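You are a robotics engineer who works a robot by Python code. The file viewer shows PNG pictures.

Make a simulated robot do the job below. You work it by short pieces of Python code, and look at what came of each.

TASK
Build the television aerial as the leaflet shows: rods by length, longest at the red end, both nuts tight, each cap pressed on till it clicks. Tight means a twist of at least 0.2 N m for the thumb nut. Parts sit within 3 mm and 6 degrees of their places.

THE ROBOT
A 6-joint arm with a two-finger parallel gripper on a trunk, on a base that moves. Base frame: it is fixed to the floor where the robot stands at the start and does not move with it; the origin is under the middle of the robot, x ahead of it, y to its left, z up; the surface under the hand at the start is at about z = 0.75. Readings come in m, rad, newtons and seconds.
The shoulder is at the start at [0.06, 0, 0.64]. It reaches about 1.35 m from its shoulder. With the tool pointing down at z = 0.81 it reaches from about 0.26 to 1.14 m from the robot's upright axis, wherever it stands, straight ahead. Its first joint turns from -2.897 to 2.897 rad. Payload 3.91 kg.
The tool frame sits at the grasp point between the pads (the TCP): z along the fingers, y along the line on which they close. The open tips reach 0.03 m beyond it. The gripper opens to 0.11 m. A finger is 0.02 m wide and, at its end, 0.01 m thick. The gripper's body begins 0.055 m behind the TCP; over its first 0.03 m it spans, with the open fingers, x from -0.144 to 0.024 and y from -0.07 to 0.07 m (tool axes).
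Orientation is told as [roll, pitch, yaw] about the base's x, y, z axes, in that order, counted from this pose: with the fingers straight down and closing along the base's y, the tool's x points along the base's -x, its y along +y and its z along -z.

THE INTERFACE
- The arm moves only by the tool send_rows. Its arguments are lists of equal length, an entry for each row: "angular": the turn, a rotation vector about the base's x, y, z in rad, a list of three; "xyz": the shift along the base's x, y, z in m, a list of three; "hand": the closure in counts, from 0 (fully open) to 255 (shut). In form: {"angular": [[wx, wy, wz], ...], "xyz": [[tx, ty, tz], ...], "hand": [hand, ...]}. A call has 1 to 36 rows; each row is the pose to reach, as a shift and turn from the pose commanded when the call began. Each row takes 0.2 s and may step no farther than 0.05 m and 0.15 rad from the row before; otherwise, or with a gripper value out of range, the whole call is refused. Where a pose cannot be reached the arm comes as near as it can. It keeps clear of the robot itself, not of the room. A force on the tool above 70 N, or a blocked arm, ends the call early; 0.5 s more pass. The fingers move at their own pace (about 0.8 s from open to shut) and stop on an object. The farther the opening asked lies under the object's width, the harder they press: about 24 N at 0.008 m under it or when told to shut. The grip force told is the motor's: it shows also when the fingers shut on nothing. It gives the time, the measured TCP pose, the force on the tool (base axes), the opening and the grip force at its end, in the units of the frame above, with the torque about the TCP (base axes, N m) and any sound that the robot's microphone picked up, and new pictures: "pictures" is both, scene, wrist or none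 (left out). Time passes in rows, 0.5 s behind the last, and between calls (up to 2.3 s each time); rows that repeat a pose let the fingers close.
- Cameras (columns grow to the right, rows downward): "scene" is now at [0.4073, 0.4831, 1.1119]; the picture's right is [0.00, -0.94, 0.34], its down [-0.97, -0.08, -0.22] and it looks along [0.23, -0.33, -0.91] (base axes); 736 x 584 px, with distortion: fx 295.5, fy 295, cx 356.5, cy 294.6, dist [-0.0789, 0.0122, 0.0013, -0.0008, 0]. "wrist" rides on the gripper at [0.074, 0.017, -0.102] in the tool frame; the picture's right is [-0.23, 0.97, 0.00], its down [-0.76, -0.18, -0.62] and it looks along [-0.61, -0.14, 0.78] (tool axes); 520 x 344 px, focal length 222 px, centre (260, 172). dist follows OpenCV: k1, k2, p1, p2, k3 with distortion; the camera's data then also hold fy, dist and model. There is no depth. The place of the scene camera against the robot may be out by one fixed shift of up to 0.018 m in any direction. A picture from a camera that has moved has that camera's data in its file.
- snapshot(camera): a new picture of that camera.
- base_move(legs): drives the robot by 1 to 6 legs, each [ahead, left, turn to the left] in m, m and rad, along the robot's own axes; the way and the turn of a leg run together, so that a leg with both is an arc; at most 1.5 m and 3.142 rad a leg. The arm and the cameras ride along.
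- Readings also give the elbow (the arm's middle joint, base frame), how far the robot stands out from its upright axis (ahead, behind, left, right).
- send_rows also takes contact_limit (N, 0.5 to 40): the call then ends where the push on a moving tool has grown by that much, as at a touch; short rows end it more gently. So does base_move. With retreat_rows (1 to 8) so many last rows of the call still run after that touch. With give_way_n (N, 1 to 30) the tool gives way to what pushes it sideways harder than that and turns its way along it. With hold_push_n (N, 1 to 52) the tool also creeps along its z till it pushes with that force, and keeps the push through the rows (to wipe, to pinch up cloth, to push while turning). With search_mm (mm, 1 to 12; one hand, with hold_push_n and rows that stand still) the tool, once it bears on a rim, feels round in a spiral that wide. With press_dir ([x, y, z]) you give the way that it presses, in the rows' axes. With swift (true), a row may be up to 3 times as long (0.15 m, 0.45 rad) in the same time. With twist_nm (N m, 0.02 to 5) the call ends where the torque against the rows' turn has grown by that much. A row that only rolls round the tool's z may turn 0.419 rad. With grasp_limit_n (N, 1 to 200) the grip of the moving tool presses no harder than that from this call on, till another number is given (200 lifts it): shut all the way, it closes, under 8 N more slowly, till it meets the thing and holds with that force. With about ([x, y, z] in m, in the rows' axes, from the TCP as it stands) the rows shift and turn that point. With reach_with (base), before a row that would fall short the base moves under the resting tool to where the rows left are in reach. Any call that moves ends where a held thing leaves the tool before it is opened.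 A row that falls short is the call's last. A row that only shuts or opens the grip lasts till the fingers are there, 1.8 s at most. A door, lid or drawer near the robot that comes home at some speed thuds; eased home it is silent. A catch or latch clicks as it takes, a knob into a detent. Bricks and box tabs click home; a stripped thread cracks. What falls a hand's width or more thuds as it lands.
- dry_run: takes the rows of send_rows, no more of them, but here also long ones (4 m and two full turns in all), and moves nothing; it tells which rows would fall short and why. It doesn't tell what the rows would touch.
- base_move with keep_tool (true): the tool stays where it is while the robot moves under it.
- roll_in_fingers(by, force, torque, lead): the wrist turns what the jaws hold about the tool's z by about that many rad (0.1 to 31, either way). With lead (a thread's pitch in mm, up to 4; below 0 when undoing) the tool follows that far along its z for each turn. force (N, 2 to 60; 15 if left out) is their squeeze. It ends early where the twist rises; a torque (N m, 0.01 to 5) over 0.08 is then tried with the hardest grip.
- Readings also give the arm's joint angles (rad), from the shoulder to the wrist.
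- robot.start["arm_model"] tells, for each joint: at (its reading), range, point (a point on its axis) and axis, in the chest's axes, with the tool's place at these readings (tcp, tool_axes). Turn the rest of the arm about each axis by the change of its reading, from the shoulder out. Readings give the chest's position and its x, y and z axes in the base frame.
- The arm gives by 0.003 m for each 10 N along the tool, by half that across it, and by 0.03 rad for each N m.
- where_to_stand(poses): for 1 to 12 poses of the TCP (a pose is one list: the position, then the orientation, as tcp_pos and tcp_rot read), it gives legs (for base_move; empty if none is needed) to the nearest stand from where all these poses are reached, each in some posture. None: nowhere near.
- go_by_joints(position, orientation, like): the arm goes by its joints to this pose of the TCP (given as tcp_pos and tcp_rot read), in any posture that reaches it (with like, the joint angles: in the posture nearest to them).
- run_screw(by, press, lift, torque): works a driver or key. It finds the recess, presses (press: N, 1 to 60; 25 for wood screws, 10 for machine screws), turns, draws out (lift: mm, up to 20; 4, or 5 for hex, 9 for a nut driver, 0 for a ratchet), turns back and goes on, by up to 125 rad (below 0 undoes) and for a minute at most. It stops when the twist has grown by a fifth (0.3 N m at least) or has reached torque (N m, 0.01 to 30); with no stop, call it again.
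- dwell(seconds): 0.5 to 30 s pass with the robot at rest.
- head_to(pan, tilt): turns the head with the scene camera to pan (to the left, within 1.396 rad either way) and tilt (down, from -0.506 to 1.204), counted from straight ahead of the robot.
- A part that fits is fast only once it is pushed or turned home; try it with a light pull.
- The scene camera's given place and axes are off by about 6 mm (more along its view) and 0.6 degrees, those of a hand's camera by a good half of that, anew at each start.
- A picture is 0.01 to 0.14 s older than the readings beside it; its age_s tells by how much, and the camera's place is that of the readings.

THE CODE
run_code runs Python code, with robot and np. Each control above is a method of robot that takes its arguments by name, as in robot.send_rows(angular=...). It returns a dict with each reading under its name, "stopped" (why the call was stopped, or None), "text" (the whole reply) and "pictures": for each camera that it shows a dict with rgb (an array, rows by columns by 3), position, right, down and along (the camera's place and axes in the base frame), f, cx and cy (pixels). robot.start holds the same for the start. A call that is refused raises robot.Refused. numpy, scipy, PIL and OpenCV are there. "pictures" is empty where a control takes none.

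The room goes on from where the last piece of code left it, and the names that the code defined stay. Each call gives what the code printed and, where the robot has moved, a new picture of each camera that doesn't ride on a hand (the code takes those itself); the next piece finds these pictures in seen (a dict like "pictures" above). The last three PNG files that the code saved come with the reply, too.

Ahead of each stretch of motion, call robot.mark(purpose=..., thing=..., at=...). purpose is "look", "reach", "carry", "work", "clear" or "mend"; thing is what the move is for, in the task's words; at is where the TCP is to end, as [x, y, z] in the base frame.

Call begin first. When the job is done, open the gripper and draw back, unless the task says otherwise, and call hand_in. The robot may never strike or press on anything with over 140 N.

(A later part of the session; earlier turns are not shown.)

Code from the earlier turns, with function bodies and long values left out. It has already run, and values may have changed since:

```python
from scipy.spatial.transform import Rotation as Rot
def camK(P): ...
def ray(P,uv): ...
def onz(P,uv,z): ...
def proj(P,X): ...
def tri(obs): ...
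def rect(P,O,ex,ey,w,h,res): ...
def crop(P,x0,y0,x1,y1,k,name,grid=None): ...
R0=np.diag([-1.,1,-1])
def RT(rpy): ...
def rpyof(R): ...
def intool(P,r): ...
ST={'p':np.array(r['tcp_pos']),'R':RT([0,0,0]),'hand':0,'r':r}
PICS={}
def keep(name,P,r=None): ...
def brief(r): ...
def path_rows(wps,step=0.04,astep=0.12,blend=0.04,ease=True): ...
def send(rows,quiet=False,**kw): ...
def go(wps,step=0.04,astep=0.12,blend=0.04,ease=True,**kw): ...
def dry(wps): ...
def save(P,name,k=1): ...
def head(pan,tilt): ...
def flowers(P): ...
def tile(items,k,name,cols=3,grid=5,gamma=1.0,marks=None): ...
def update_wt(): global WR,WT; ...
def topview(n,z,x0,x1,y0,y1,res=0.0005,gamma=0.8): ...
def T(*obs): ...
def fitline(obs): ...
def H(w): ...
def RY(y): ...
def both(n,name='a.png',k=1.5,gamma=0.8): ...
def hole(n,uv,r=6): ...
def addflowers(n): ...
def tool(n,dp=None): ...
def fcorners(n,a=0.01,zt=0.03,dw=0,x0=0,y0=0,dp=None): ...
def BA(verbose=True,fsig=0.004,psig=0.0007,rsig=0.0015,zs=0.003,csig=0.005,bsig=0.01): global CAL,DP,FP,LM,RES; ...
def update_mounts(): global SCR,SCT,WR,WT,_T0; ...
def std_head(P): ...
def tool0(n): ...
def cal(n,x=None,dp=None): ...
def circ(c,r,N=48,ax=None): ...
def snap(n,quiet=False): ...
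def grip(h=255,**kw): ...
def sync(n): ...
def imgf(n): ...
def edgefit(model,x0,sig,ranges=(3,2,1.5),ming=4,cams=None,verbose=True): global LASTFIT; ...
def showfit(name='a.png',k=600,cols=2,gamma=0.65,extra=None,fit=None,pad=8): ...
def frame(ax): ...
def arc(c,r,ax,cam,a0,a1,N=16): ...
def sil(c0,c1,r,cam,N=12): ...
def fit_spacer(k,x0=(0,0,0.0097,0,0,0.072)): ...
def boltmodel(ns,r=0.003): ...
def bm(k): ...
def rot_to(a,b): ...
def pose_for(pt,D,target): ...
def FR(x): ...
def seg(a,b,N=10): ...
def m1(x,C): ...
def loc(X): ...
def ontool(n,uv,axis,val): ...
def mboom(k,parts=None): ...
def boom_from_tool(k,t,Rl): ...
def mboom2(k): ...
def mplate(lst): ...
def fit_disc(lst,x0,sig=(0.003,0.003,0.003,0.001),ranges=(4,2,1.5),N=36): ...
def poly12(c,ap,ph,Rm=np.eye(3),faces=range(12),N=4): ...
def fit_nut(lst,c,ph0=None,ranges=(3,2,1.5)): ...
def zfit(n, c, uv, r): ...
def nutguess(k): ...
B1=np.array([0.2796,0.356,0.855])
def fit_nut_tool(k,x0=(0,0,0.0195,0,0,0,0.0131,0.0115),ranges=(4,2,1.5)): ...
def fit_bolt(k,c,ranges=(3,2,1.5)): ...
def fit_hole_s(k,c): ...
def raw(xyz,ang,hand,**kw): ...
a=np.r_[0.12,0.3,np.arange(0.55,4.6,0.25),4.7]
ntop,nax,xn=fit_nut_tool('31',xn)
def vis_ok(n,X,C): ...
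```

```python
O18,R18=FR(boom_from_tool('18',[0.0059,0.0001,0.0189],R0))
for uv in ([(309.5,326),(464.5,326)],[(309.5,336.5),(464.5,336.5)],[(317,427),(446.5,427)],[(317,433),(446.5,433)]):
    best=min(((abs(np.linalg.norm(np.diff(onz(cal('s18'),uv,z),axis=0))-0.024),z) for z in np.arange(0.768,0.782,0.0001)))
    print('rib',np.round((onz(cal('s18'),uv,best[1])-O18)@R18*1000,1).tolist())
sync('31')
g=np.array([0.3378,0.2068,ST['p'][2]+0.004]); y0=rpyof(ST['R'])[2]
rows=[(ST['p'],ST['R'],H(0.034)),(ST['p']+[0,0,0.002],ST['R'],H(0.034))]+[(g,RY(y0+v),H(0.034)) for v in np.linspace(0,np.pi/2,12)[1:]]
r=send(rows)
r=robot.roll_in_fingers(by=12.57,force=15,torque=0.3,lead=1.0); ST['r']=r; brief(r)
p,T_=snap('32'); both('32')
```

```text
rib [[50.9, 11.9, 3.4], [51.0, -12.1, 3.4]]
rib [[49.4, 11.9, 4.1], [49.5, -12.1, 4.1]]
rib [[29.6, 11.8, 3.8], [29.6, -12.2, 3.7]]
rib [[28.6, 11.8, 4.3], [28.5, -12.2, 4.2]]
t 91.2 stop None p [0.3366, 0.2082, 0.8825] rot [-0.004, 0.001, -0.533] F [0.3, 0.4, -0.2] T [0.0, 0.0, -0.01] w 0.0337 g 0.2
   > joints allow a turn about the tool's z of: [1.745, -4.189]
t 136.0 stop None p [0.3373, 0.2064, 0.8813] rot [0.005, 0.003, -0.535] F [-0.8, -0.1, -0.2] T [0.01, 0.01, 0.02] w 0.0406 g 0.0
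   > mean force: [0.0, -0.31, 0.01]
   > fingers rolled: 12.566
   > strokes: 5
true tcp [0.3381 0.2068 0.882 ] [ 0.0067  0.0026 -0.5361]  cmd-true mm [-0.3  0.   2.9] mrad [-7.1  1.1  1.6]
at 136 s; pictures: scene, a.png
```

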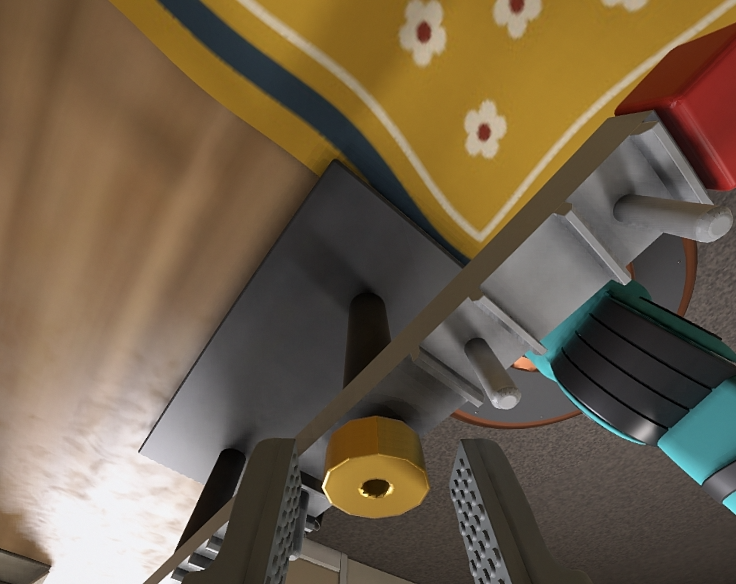

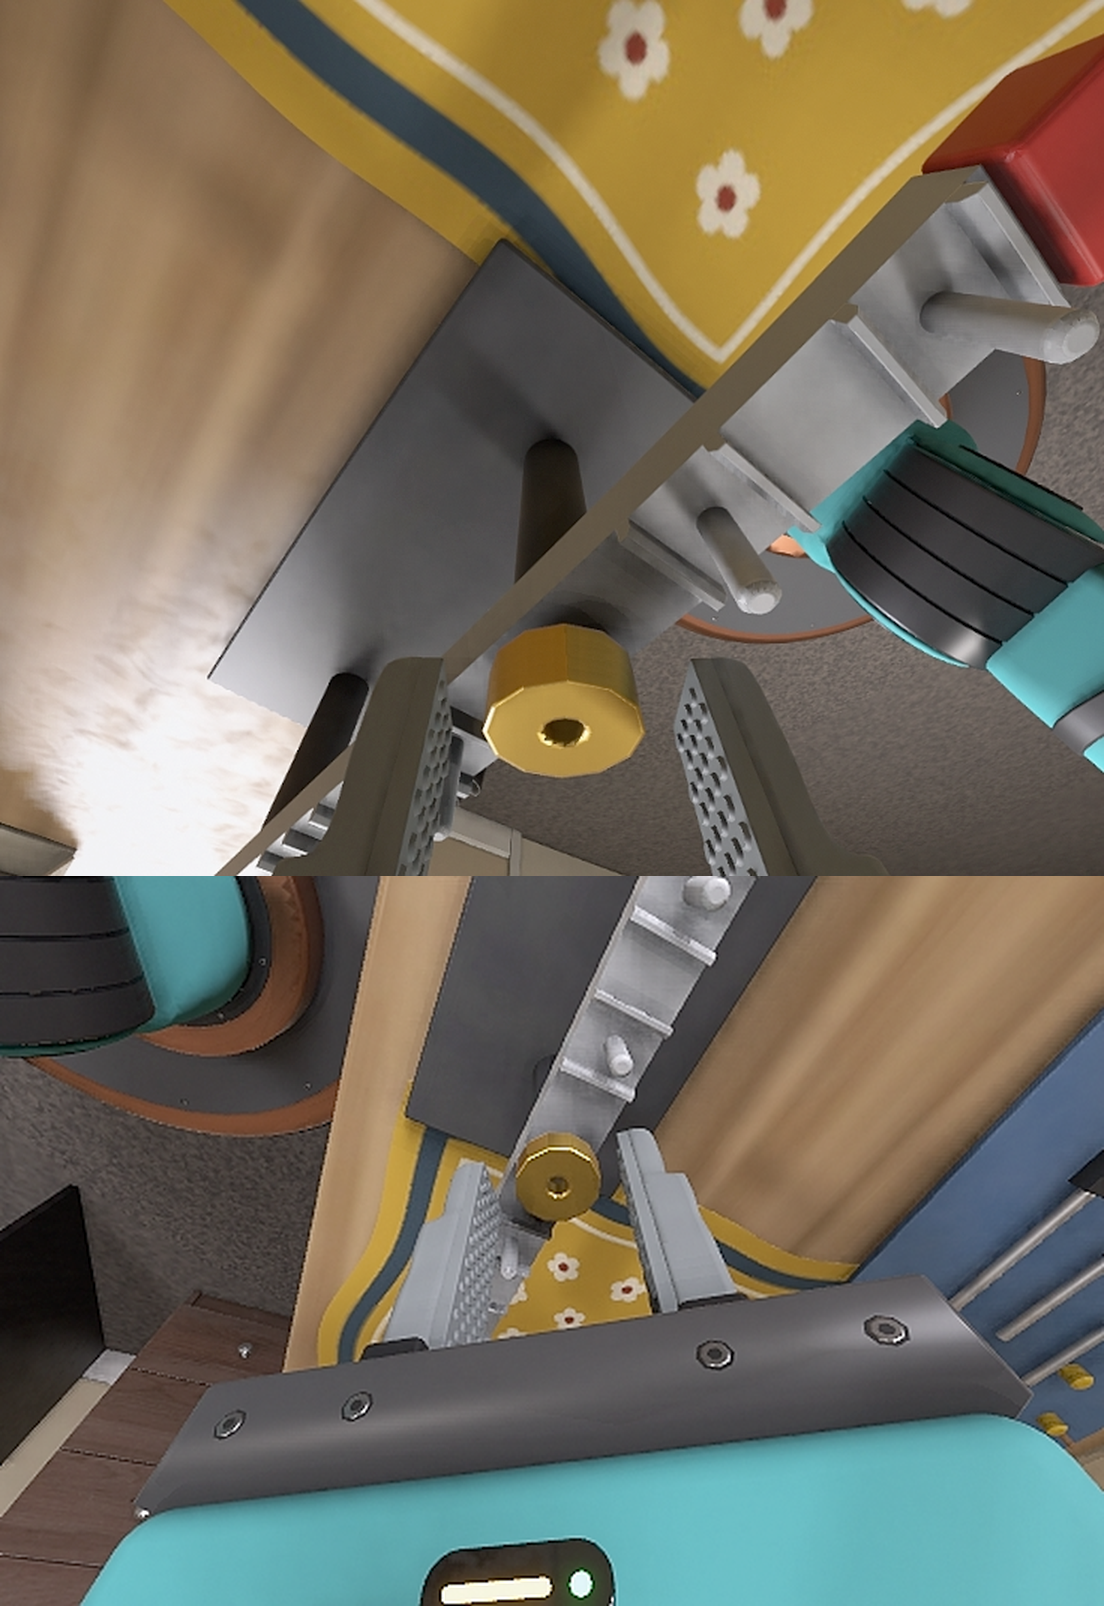

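```python
best=None
for ph in (0.0,0.13,0.26,-0.13):
    nt,na,x_=fit_nut_tool('32',[0,0,0.0205,0,0,ph,0.013,0.011],ranges=(5,3,1.5)); print(nt,na)
    if ph==0.26: f1=LASTFIT
showfit('a.png',fit=f1,gamma=0.9)
```

```text
fit [-0.0004  0.0005  0.0212  0.0206 -0.0035  0.1053  0.0129  0.0113] sd*1e3 [ 0.04  0.04  0.03  3.57  2.66 13.14  0.03  0.07] n 136 med px 0.38
[0.3387 0.2072 0.8608] [-0.0064 -0.0124 -0.9999]
fit [-0.0004  0.0006  0.0212  0.0156 -0.0034  0.2605  0.0129  0.0113] sd*1e3 [0.03 0.03 0.03 2.56 2.08 8.96 0.03 0.05] n 136 med px 0.2
[0.3388 0.2072 0.8609] [-0.0039 -0.0081 -1.    ]
fit [-0.0004  0.0006  0.0211  0.0154 -0.0032  0.2632  0.0129  0.0113] sd*1e3 [0.03 0.03 0.02 2.56 2.06 8.82 0.03 0.05] n 136 med px 0.18
[0.3388 0.2072 0.8609] [-0.0039 -0.0078 -1.    ]
fit [-0.0004  0.0006  0.0212  0.0147 -0.0053 -0.2623  0.0129  0.0112] sd*1e3 [0.04 0.03 0.03 2.3  2.18 9.22 0.03 0.05] n 138 med px 0.23
[0.3388 0.2072 0.8609] [-0.0018 -0.0083 -1.    ]
at 136 s; pictures: a.png
```

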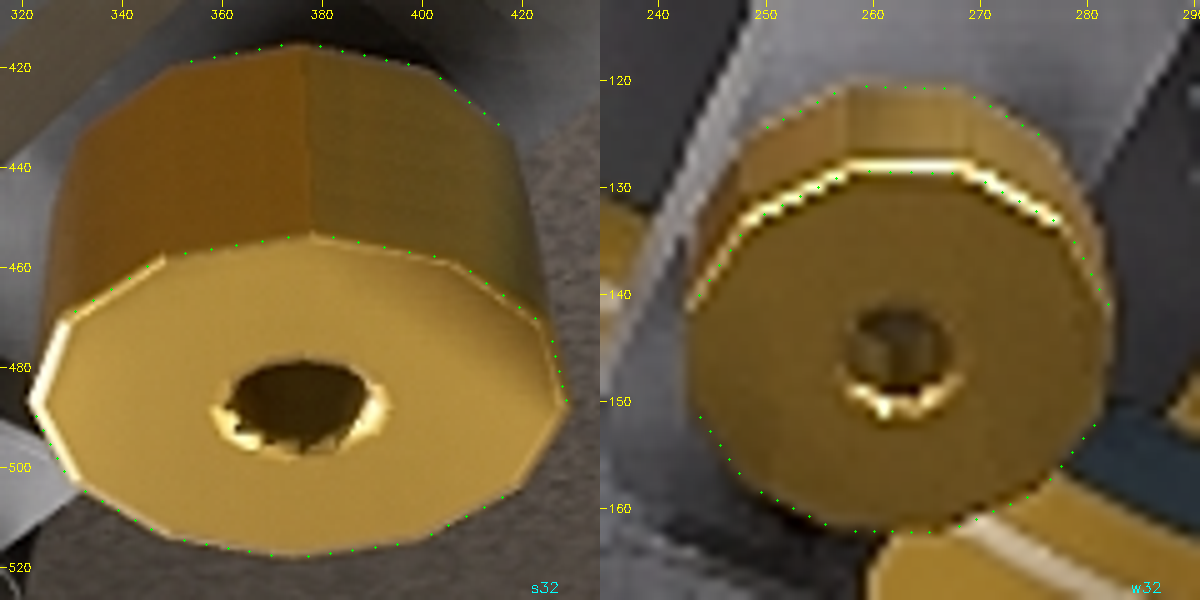

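```python
def capmodel(lst):
    def model(x,C):
        c=x[:3]; o=[]; Z=np.array([0,0,1.])
        for n in lst:
            cp=C(n)['position']
            o+=[(n,circ(c,x[3],24)),(n,arc(c-[0,0,x[5]],x[4],Z,cp,-60,60,12))]+[(n,l) for l in sil(c-[0,0,0.004],c-[0,0,x[5]-0.002],x[4],cp,6)]
        return o
    return model
xc=edgefit(capmodel(['s24','s25','w24','w25']),[0.8345,0.1925,0.7745,0.0045,0.007,0.015],[0.002,0.002,0.003,0.002,0.002,0.004],ranges=(6,4,2,1.5)); showfit('a.png',k=450,cols=4,gamma=0.8,pad=12)
xn1=edgefit(lambda x,C:[('s25',l) for l in poly12(x[:3],0.0129,x[3],faces=[3,4,5,6,7,8,9,10])],[0.8793,0.2326,0.774,0.26],[0.003,0.003,0.003,0.1],ranges=(12,8,4,2))
showfit('b.png',k=450,gamma=0.8)
tile([('w19',505,208,14),('w16',497,207,14),('w18',497,215,14),('s0',467,160,14)],400,'c.png',4,gamma=0.6)
```

```text
fit [0.8337 0.1927 0.7743 0.0048 0.0073 0.0148] sd*1e3 [0.04 0.03 0.05 0.02 0.02 0.07] n 157 med px 0.39
fit [0.8795 0.2336 0.7759 0.2412] sd*1e3 [0.02 0.01 0.03 4.67] n 34 med px 0.1
at 136 s; pictures: a.png, b.png, c.png
```

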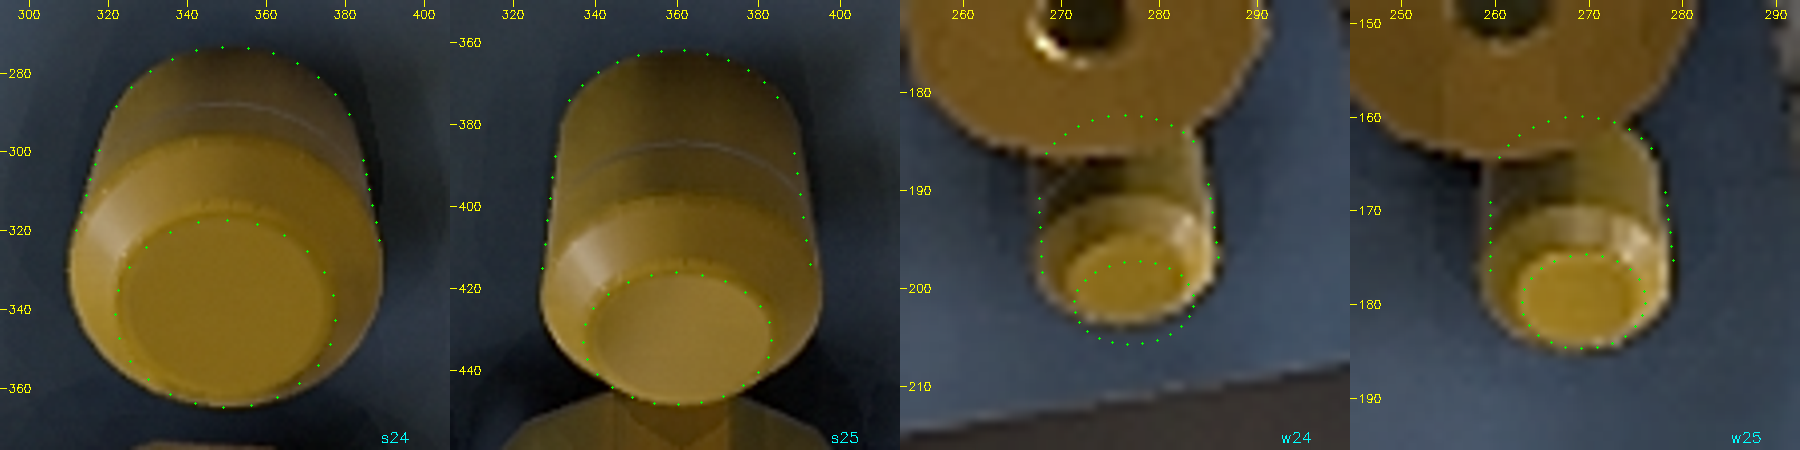

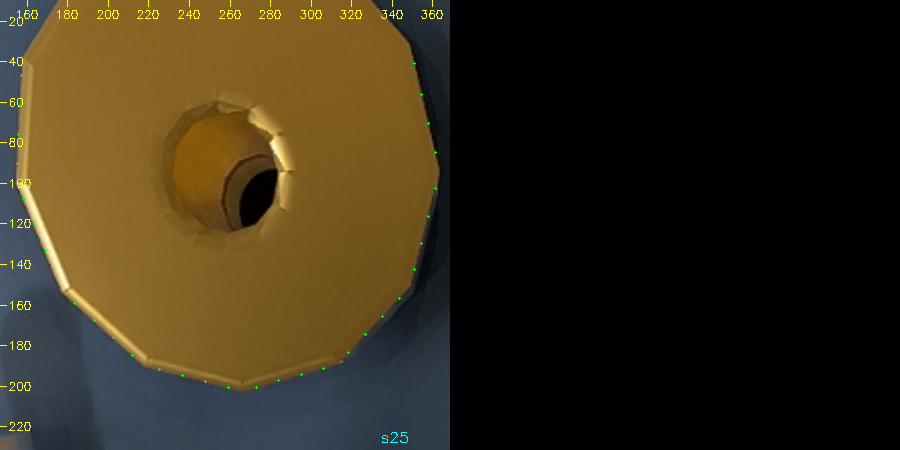

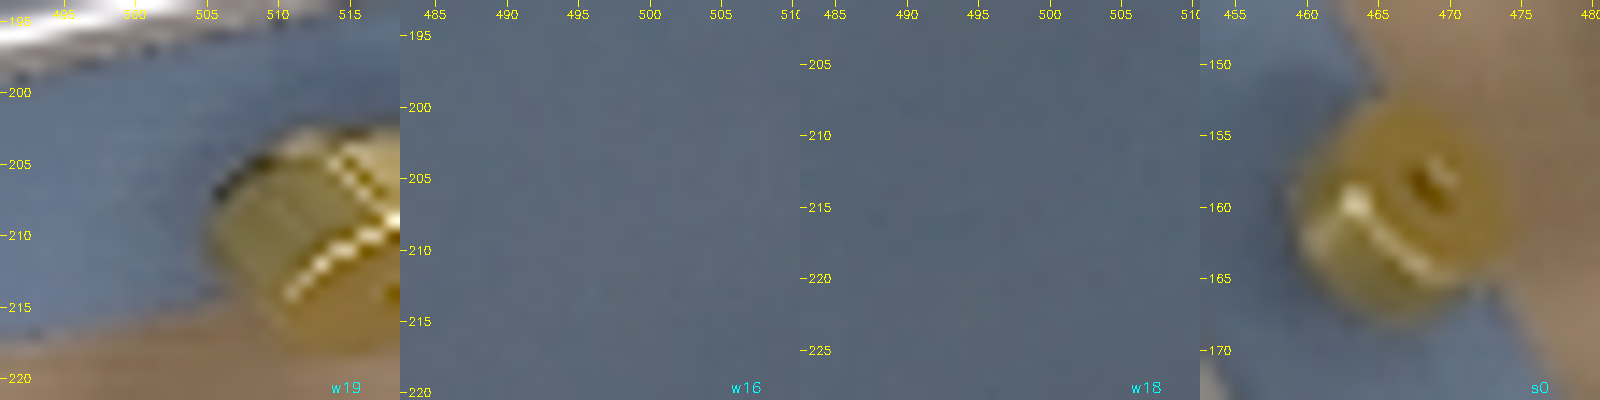

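```python
print([(k,PICS['s'+k]['age_s'],PICS['w'+k]['age_s']) for k in ['23','24','25','26','27','28']])
print(ST['r']['text'])
r=robot.roll_in_fingers(by=22,force=20,torque=0.3,lead=1.0); ST['r']=r; brief(r)
p,T_=snap('33')
for ph in (0.0,0.26):
    nt,na,x_=fit_nut_tool('33',[0,0,0.0212,0,0,ph,0.013,0.011],ranges=(5,3,1.5)); print(nt,na)
both('33')
```

```text
[('23', 0.118, 0.132), ('24', 0.134, 0.114), ('25', 0.132, 0.113), ('26', 0.124, 0.138), ('27', 0.123, 0.137), ('28', 0.122, 0.136)]
time_s: 136.0
tcp_pos: [0.3373, 0.2064, 0.8813]
tcp_rot: [0.005, 0.003, -0.535]
contact_force: [-0.8, -0.1, -0.2]
mean force: [0.0, -0.31, 0.01]
torque: [0.01, 0.01, 0.02]
gripper_width: 0.0406
grip_force: 0.0
joint angles: [-0.639, -0.408, 0.0, 2.274, 0.005, 1.271, 1.175]
elbow: [-0.0945, -0.1179, 1.2026]
robot x, y, heading: [0.0, 0.003, -0.001]
stands out: [0.452, 0.305, 0.305, 0.305]
chest position: [0.0604, -0.0002, 0.6382]
chest axes: [[1.0, 0.0, -0.001], [0.0, 1.0, 0.0], [0.001, 0.0, 1.0]]
head pan, tilt: [-0.002, 0.419]
fingers rolled: 12.566
strokes: 5
t 177.3 stop the twist at the wrist rose to the torque asked for p [0.3383, 0.2077, 0.8797] rot [0.011, -0.005, 0.938] F [-0.2, 0.8, -0.1] T [0.01, -0.01, 0.0] w 0.0384 g 0.1
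   > mean force: [0.1, -0.57, 0.0]
   > fingers rolled: 8.814
   > strokes: 5
   > stopped: the twist at the wrist rose to the torque asked for
true tcp [0.3383 0.2076 0.8791] [ 0.0099 -0.0042  0.9361]  cmd-true mm [-0.5 -0.8  5.8] mrad [  -11.6     2.3 -1470.7]
fit [ 0.0005 -0.0003  0.02    0.0129  0.0115 -0.0962  0.0129  0.0111] sd*1e3 [ 0.04  0.03  0.03  2.29  2.25 10.31  0.03  0.05] n 131 med px 0.24
[0.3381 0.2072 0.8591] [-0.0019 -0.0076 -1.    ]
fit [ 0.0004 -0.0003  0.0199  0.0129  0.0106  0.4026  0.013   0.0111] sd*1e3 [0.04 0.03 0.03 2.58 2.36 9.92 0.03 0.04] n 130 med px 0.26
[0.3382 0.2073 0.8592] [-0.0014 -0.0069 -1.    ]
at 177 s; pictures: scene, a.png
```

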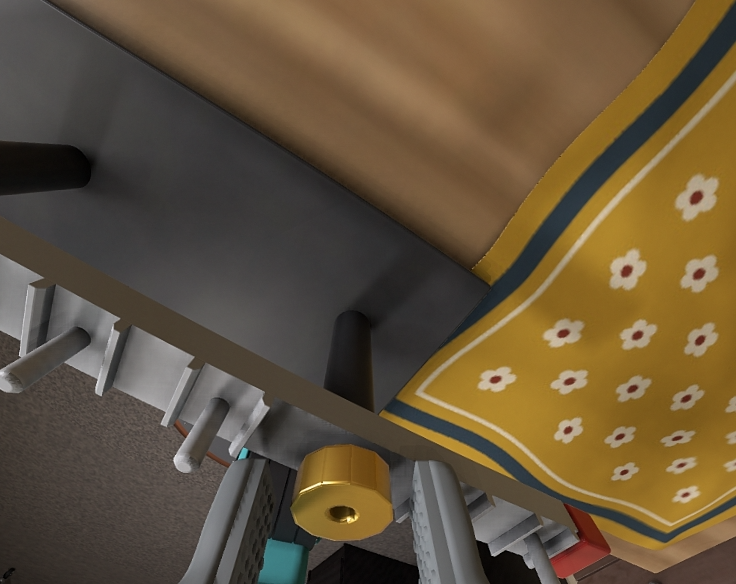

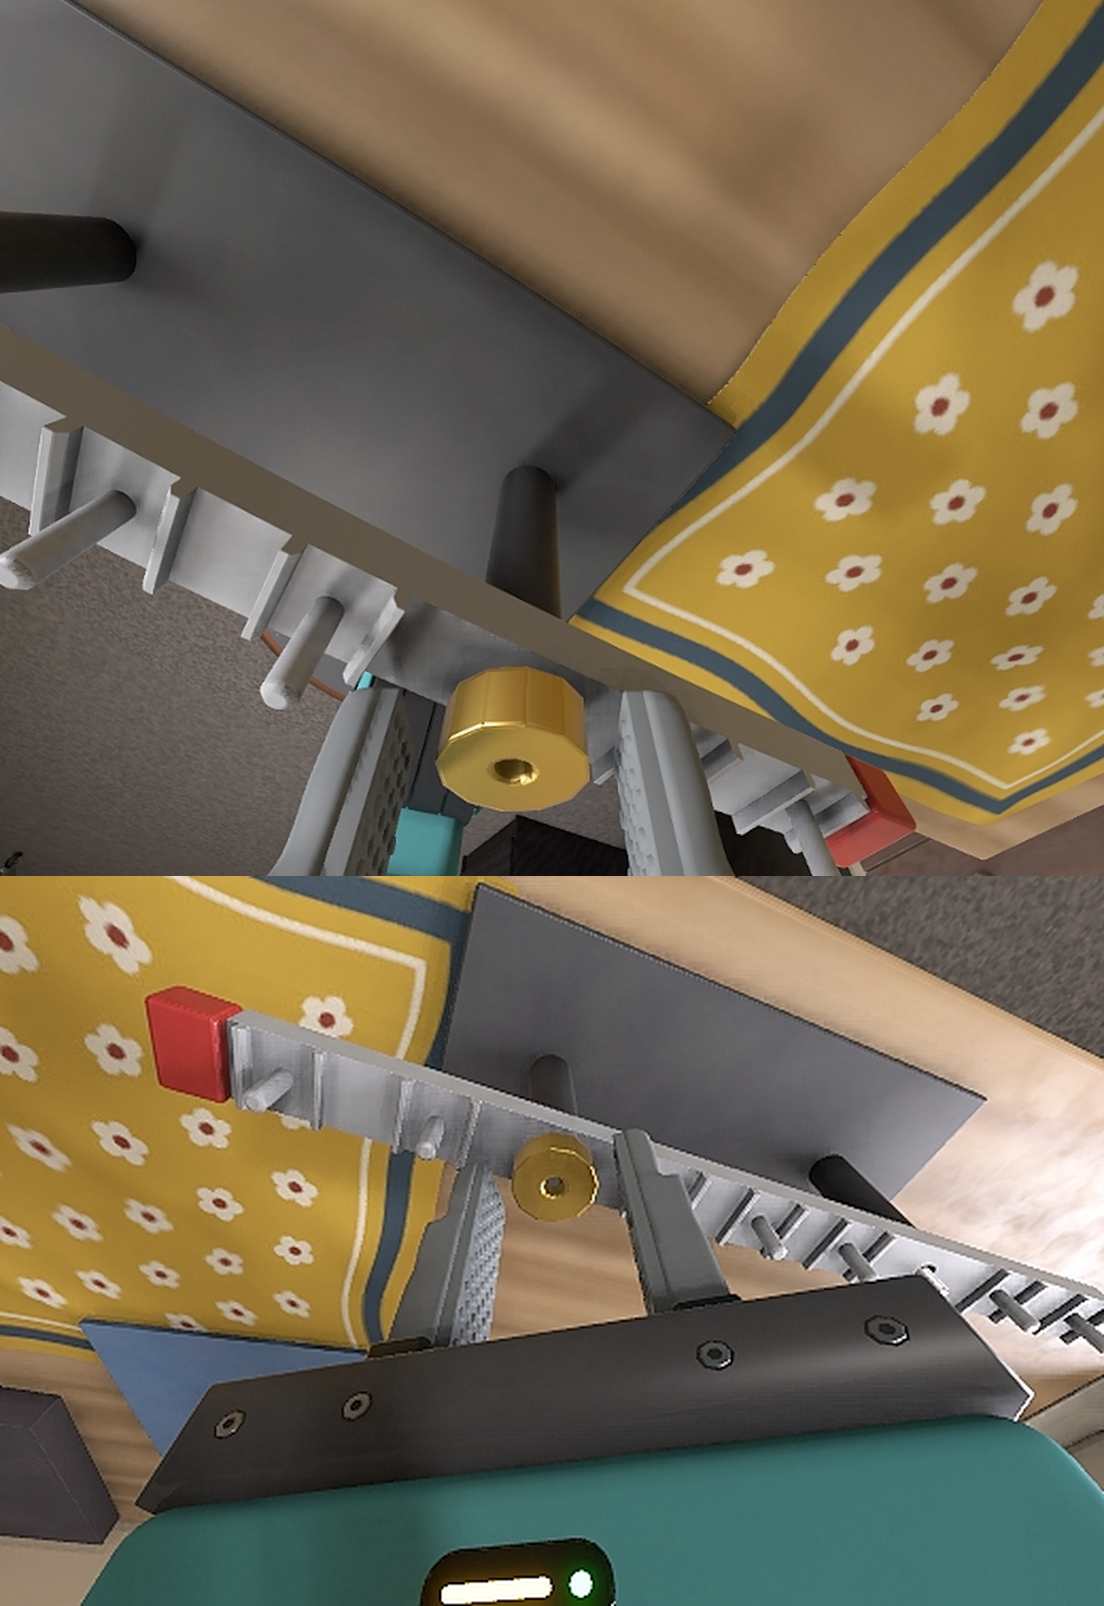

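```python
xp=edgefit(mplate([('s33',1,-0.02,0.12),('w33',-1,-0.1,0.12),('w33',2,-0.05,-0.02),('w33',-2,-0.05,-0.0)]),[0.3088,0.2815,-1.2,0.13,0.0597],[0.002,0.002,0.02,0.0005,0.0003],ranges=(4,2,1.5))
sync('33'); ST['hand']=H(0.0384)
def path_rows(wps,step=0.04,astep=0.12,blend=0.04,ease=True):
    ps=[ST['p']];Rs=[ST['R']];hs=[ST['hand']]
    for wp in wps:
        ps.append(np.array(wp[0],float)); Rs.append(wp[1] if len(wp)>1 and wp[1] is not None else Rs[-1]); hs.append(wp[2] if len(wp)>2 and wp[2] is not None else hs[-1])
    cost=[max(np.linalg.norm(ps[i+1]-ps[i])/step,Rot.from_matrix(Rs[i+1]@Rs[i].T).magnitude()/astep,1e-6) for i in range(len(wps))]
    cum=np.r_[0,np.cumsum(cost)]; L=cum[-1]
    def at(u):
        u=min(max(u,0),L); i=min(np.searchsorted(cum,u,side='right')-1,len(wps)-1); f=(u-cum[i])/cost[i]
        return ps[i]+(ps[i+1]-ps[i])*f, Rot.from_rotvec(Rot.from_matrix(Rs[i+1]@Rs[i].T).as_rotvec()*f).as_matrix()@Rs[i], hs[i]+(hs[i+1]-hs[i])*f
    if ease and L>1.5:
        v=np.array([0.5,0.7,0.3,0.06])
        while L/v.sum()>1.07: v=np.r_[v[:1],1,v[1:]]
    elif ease: v=np.array([0.6,0.35,0.05]) if L<1.5 else None
    else: v=np.ones(int(np.ceil(L-1e-9)) or 1)
    us=np.cumsum(v)/v.sum()*L
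    out=[]
    for u in us:
        p,R,h=at(u)
        b=min(blend/step,u,L-u)
        if b>1e-6: p=np.mean([at(u+d)[0] for d in np.linspace(-b,b,9)],axis=0)
        out.append((p,R,int(round(h))))
    return out
N1=np.array([0.8795,0.2334,0.7757]); yN=np.radians(14.0)
robot.mark(purpose='reach',thing='second thumb nut',at=[N1[0],N1[1],0.795])
g=ST['p'].copy()
r=go([([g[0],g[1],0.915],),([0.45,0.21,0.915],RY(0.75)),([0.83,0.23,0.865],RY(yN)),([N1[0],N1[1],0.815],RY(yN),H(0.036))],step=0.045,astep=0.135,blend=0.025)
p,T_=snap('34')
Nm,f1=fit_nut(['s34','w34'],N1,0.2412,ranges=(6,3,1.5)); showfit('b.png',fit=f1,gamma=0.9,pad=25)
```

```text
fit [ 0.309   0.2817 -1.1986  0.1291  0.06  ] sd*1e3 [0.05 0.08 0.65 0.08 0.04] n 61 med px 0.09
t 181.5 stop None p [0.8809, 0.2329, 0.8141] rot [0.004, 0.003, 0.248] F [-0.2, 0.3, 1.4] T [0.0, 0.02, -0.03] w 0.0363 g 0.0
   > joints allow a turn about the tool's z of: [2.967, -2.967]
true tcp [0.8803 0.2323 0.8139] [0.0034 0.0033 0.2477]  cmd-true mm [-0.8  1.1  1.1] mrad [-2.5 -4.  -3.3]
nut [0.8787 0.2335 0.7749 0.0125 0.2253] phase deg 12.905957168168907
at 182 s; pictures: scene, b.png
```

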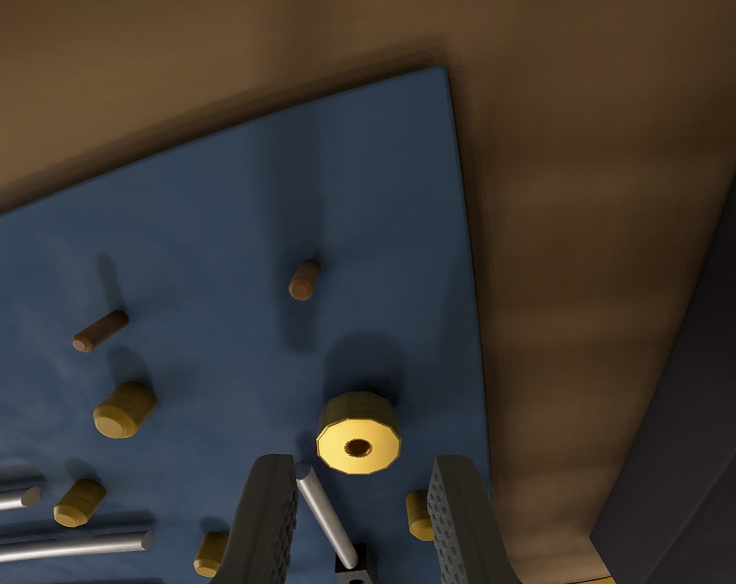

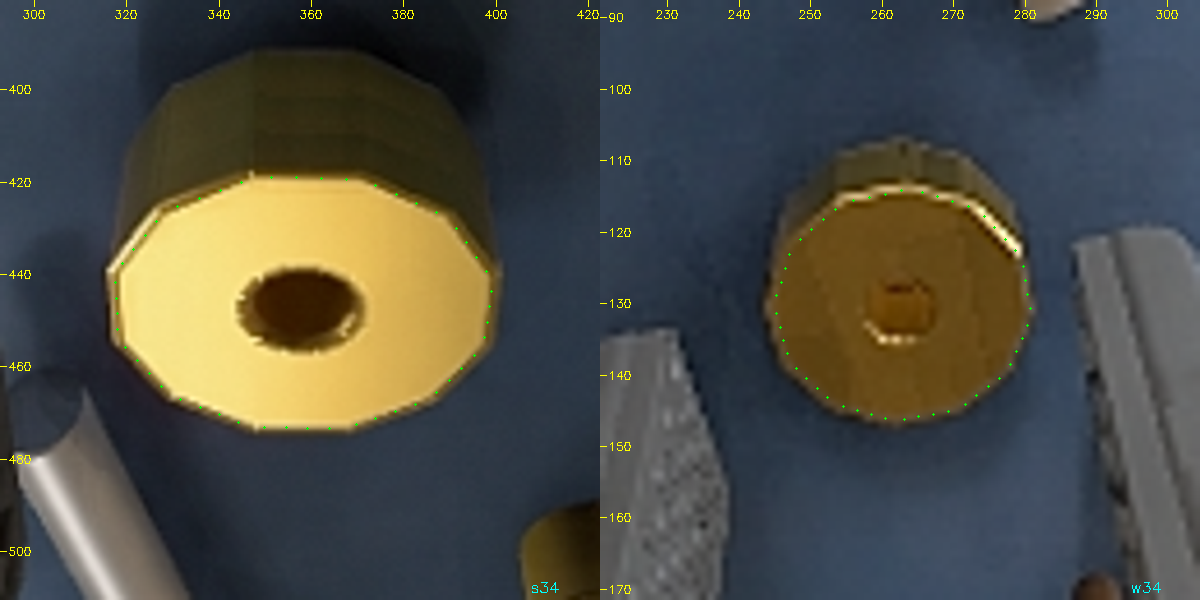

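```python
sync('34')
yN=np.radians(13.2); g=np.array([Nm[0],Nm[1],0.7945])
r=go([(g,RY(yN))],step=0.012)
p,T_=snap('35')
nt,na,xn=fit_nut_tool('35',[0,0,0.0195,0,0,0,0.013,0.011],ranges=(6,3,1.5)); print(nt)
assert abs(xn[0])<0.002 and abs(xn[1])<0.002 and np.linalg.norm(nt[:2]-Nm[:2])<0.0015
sync('35'); g=np.array([nt[0],nt[1],ST['p'][2]]); Rg=ST['R']
r=send([(g,Rg,255),(g,Rg,255),(g,Rg,255)])
robot.mark(purpose='carry',thing='second thumb nut',at=[B1[0],B1[1],0.882])
if 0.022<r['gripper_width']<0.028:
    r=go([(g+[0,0,0.045],),([0.78,0.255,0.895],RY(0.6)),([0.36,0.345,0.925],RY(2.4)),([B1[0],B1[1],0.907],RY(2.75))],step=0.04,astep=0.135,blend=0.02)
    p,T_=snap('36'); ntop,nax,xn=fit_nut_tool('36',xn); print(ntop,nax)
    its=[]
    for n,h in(('s36',26),('w36',14)):
        cp=cal(n)['position']; uv=proj(cal(n),B1-[0,0,0.006])[0]
        its.append((n,*uv,h,[proj(cal(n),circ(B1,0.002))]))
    tile(its,600,'a.png',2)
```

```text
t 182.7 stop None p [0.879, 0.2358, 0.7964] rot [-0.007, -0.002, 0.231] F [0.0, 0.1, -0.4] T [0.0, -0.01, 0.01] w 0.0363 g 0.0
   > joints allow a turn about the tool's z of: [2.967, -2.967]
true tcp [0.8784 0.2348 0.7954] [-0.0076 -0.0021  0.2314]  cmd-true mm [ 0.3 -1.3 -0.9] mrad [ 6.9  3.8 -1. ]
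fit [-0.0005 -0.0011  0.0205  0.0088 -0.0177 -0.0154  0.0128  0.0113] sd*1e3 [ 0.03  0.04  0.03  3.39  2.18 10.95  0.03  0.04] n 137 med px 0.21
[0.8792 0.2338 0.7749]
t 183.4 stop None p [0.8779, 0.2334, 0.7953] rot [-0.009, -0.001, 0.221] F [0.4, -0.1, -0.5] T [0.02, 0.03, 0.02] w 0.0259 g 23.8
   > mean force: [0.18, 0.24, 0.11]
   > joints allow a turn about the tool's z of: [2.967, -2.967]
t 188.3 stop None p [0.2784, 0.3547, 0.9076] rot [0.006, -0.006, 2.749] F [-0.7, 0.6, -0.2] T [0.03, 0.02, 0.02] w 0.0259 g 24.4
   > joints allow a turn about the tool's z of: [4.712, -1.222]
true tcp [0.2789 0.3542 0.9076] [ 0.0051 -0.0048  2.7486]  cmd-true mm [ 0.7  1.8 -0.6] mrad [ 2.9 -6.4  1.4]
fit [-0.0008 -0.      0.0201 -0.0117 -0.001  -0.0052  0.013   0.0111] sd*1e3 [ 0.03  0.03  0.03  2.85  2.68 10.02  0.03  0.05] n 130 med px 0.24
[0.278  0.3545 0.8875] [-0.0119 -0.0133 -0.9998]
at 188 s; pictures: scene, a.png
```

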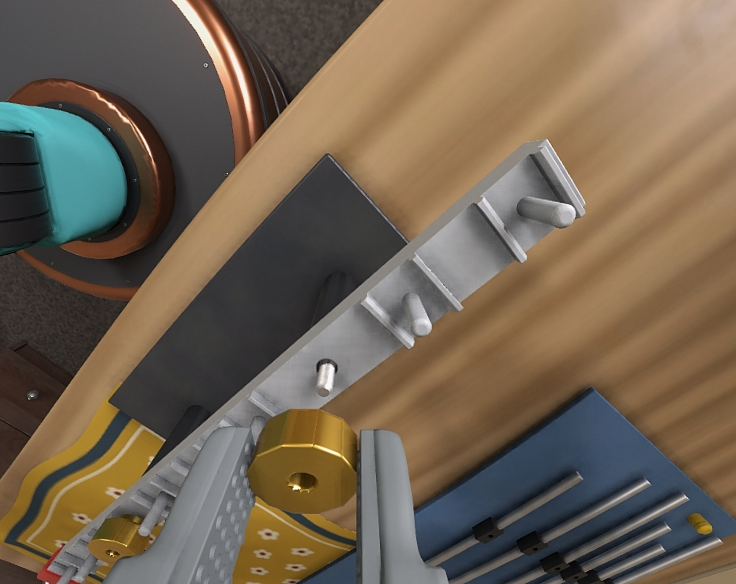

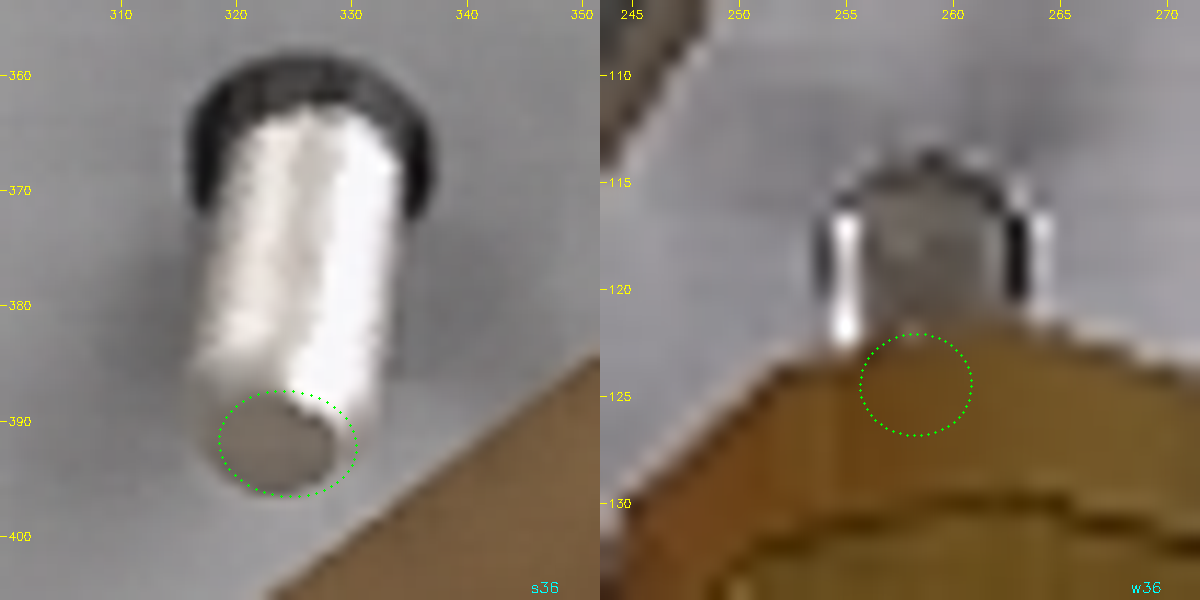

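```python
bt=onz(cal('s36'),[(323.2,392.4)],0.855)[0]; print(bt)
sync('36')
D=rot_to(T_[:,2]*0.6+nax*0.4,[0,0,-1]); nb=ntop+T_[:,2]*0.0165
pg,Rg=pose_for(nb,D,[bt[0],bt[1],0.8585])
r=go([(pg,Rg)],step=0.008)
p,T_=snap('37'); ntop,nax,xn=fit_nut_tool('37',xn); nb=ntop+T_[:,2]*0.0165; d=np.r_[bt[:2]-nb[:2],0]; print(nb,d*1000)
assert np.linalg.norm(d)<0.003
sync('37')
r=go([(ST['p']+d+[0,0,-0.0015],),(ST['p']+d+[0,0,-0.014],)],step=0.002,blend=0,ease=False,contact_limit=4)
p,T_=snap('38'); ntop,nax,xn=fit_nut_tool('38',xn); print(ntop,nax)
```

```text
[0.2796 0.3555 0.855 ]
t 189.5 stop None p [0.2795, 0.3558, 0.8969] rot [-0.003, 0.002, 2.747] F [0.0, -0.4, -0.2] T [0.0, 0.0, 0.0] w 0.0259 g 23.7
   > joints allow a turn about the tool's z of: [4.712, -1.222]
true tcp [0.2799 0.3551 0.8962] [-0.0041  0.003   2.7473]  cmd-true mm [ 0.4 -0.1 -1. ] mrad [1.6 2.2 1.3]
fit [-0.0008 -0.      0.0201 -0.017  -0.0017 -0.0034  0.013   0.0111] sd*1e3 [0.04 0.03 0.03 2.9  2.45 9.56 0.03 0.05] n 134 med px 0.27
[0.2793 0.3555 0.8595] [0.3174 0.0103 0.    ]
t 191.3 stop None p [0.2805, 0.3558, 0.8825] rot [-0.003, 0.002, 2.747] F [0.9, -0.7, 1.5] T [-0.01, 0.02, 0.03] w 0.0259 g 24.3
   > joints allow a turn about the tool's z of: [4.712, -1.222]
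true tcp [0.2797 0.3554 0.8828] [-0.0049  0.003   2.7489]  cmd-true mm [ 0.5 -0.2 -0.6] mrad [-0.8  0.3 -1.6]
fit [-0.0009 -0.0002  0.0203 -0.0156 -0.0072  0.0009  0.0129  0.0112] sd*1e3 [0.03 0.03 0.03 2.42 2.13 9.26 0.03 0.05] n 132 med px 0.18
[0.279  0.356  0.8625] [-0.0079 -0.0083 -0.9999]
at 191 s; pictures: scene
```

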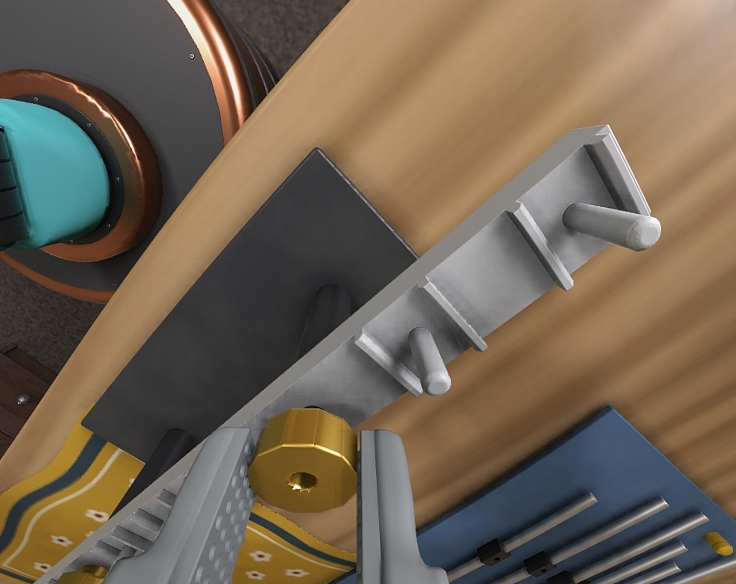

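```python
robot.mark(purpose='work',thing='second thumb nut',at=[0.2795,0.3557,0.879])
ab=(ntop+T_[:,2]*0.012-p); ab[2]=0; print(ab)
a=np.r_[0.12,0.3,np.arange(0.55,4.4,0.25),4.5]
r=raw([[0,0,0]]*len(a),[[0,0,-v] for v in a],[255]*len(a),hold_push_n=4,twist_nm=0.2,about=ab.tolist())
p,T_=snap('39'); ntop,nax,xn=fit_nut_tool('39',xn); print(ntop,nax)
```

```text
[-0.0006  0.0006  0.    ]
t 195.7 stop None p [0.28, 0.3567, 0.8822] rot [-0.002, -0.002, -1.755] F [1.2, -1.7, 2.9] T [-0.05, -0.05, -0.03] w 0.0258 g 23.6
   > joints allow a turn about the tool's z of: [0.175, -5.76]
true tcp [0.2804 0.3571 0.8823] [-0.0019 -0.0011 -1.755 ]  cmd-true mm [-0.4 -0.4 -0.1] mrad [-0.9  0.3 -0. ]
fit [-0.0006 -0.0007  0.0203 -0.0017 -0.0152 -0.0048  0.0128  0.0114] sd*1e3 [0.03 0.03 0.03 2.75 2.52 9.52 0.03 0.06] n 133 med px 0.26
[0.2796 0.3566 0.862 ] [-0.0032 -0.0159 -0.9999]
at 196 s; pictures: scene
```

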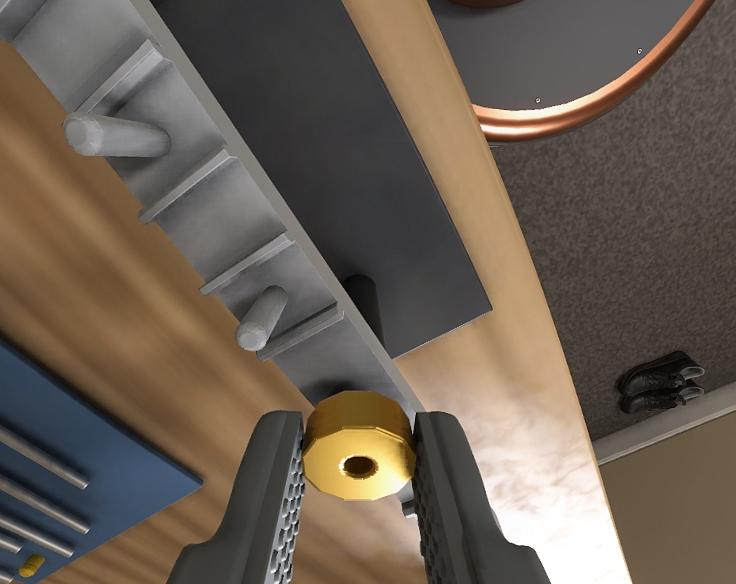

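```python
sync('39')
g=np.array([0.2794,0.3560,ST['p'][2]+0.0012]); y0=rpyof(ST['R'])[2]
rows=[(ST['p'],ST['R'],H(0.034)),(ST['p'],ST['R'],H(0.034))]+[(g,RY(y0+v),H(0.034)) for v in np.linspace(0,np.pi*5/6,9)[1:]]
try: r=send(rows)
except robot.Refused as e:
    print('refused',e)
    rows=rows[:2]+[(g,RY(y0+v),H(0.034)) for v in np.linspace(0,np.pi/2,12)[1:]]; r=send(rows)
r=robot.roll_in_fingers(by=31,force=20,torque=0.3,lead=1.0); ST['r']=r; brief(r)
p,T_=snap('40')
for ph in (0.0,0.26):
    nt,na,x_=fit_nut_tool('40',[0,0,0.0205,0,0,ph,0.013,0.011],ranges=(5,3,1.5)); print(nt,na)
both('40')
```

```text
t 198.6 stop None p [0.2797, 0.3573, 0.8816] rot [-0.005, 0.007, 0.869] F [0.7, 0.5, 0.5] T [0.01, -0.01, -0.03] w 0.0335 g 0.1
   > joints allow a turn about the tool's z of: [2.793, -3.142]
t 271.4 stop the twist at the wrist rose to the torque asked for p [0.2804, 0.3549, 0.8775] rot [-0.001, 0.017, -0.684] F [-0.5, -0.2, -0.3] T [-0.01, 0.0, -0.01] w 0.039 g 0.2
   > mean force: [-0.14, -0.1, 0.09]
   > fingers rolled: 20.647
   > strokes: 9
   > stopped: the twist at the wrist rose to the torque asked for
true tcp [0.2805 0.3553 0.8766] [-0.0023  0.0183 -0.6855]  cmd-true mm [-1.1  0.7  6.9] mrad [   4.3  -20.  1548.4]
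fit [-0.0008  0.0001  0.0191 -0.0177  0.0939  0.1445  0.0136  0.0108] sd*1e3 [ 0.04  0.04  0.03  4.45  2.82 12.36  0.03  0.11] n 100 med px 0.3
[0.2809 0.3551 0.8575] [-0.077   0.0829 -0.9936]
fit [-0.001  -0.0002  0.0201 -0.0232  0.0171  0.1572  0.0132  0.0109] sd*1e3 [ 0.04  0.05  0.07  8.61  5.73 17.93  0.04  0.09] n 87 med px 0.22
[0.2808 0.3547 0.8565] [-0.0142  0.0387 -0.9992]
at 271 s; pictures: scene, a.png
```

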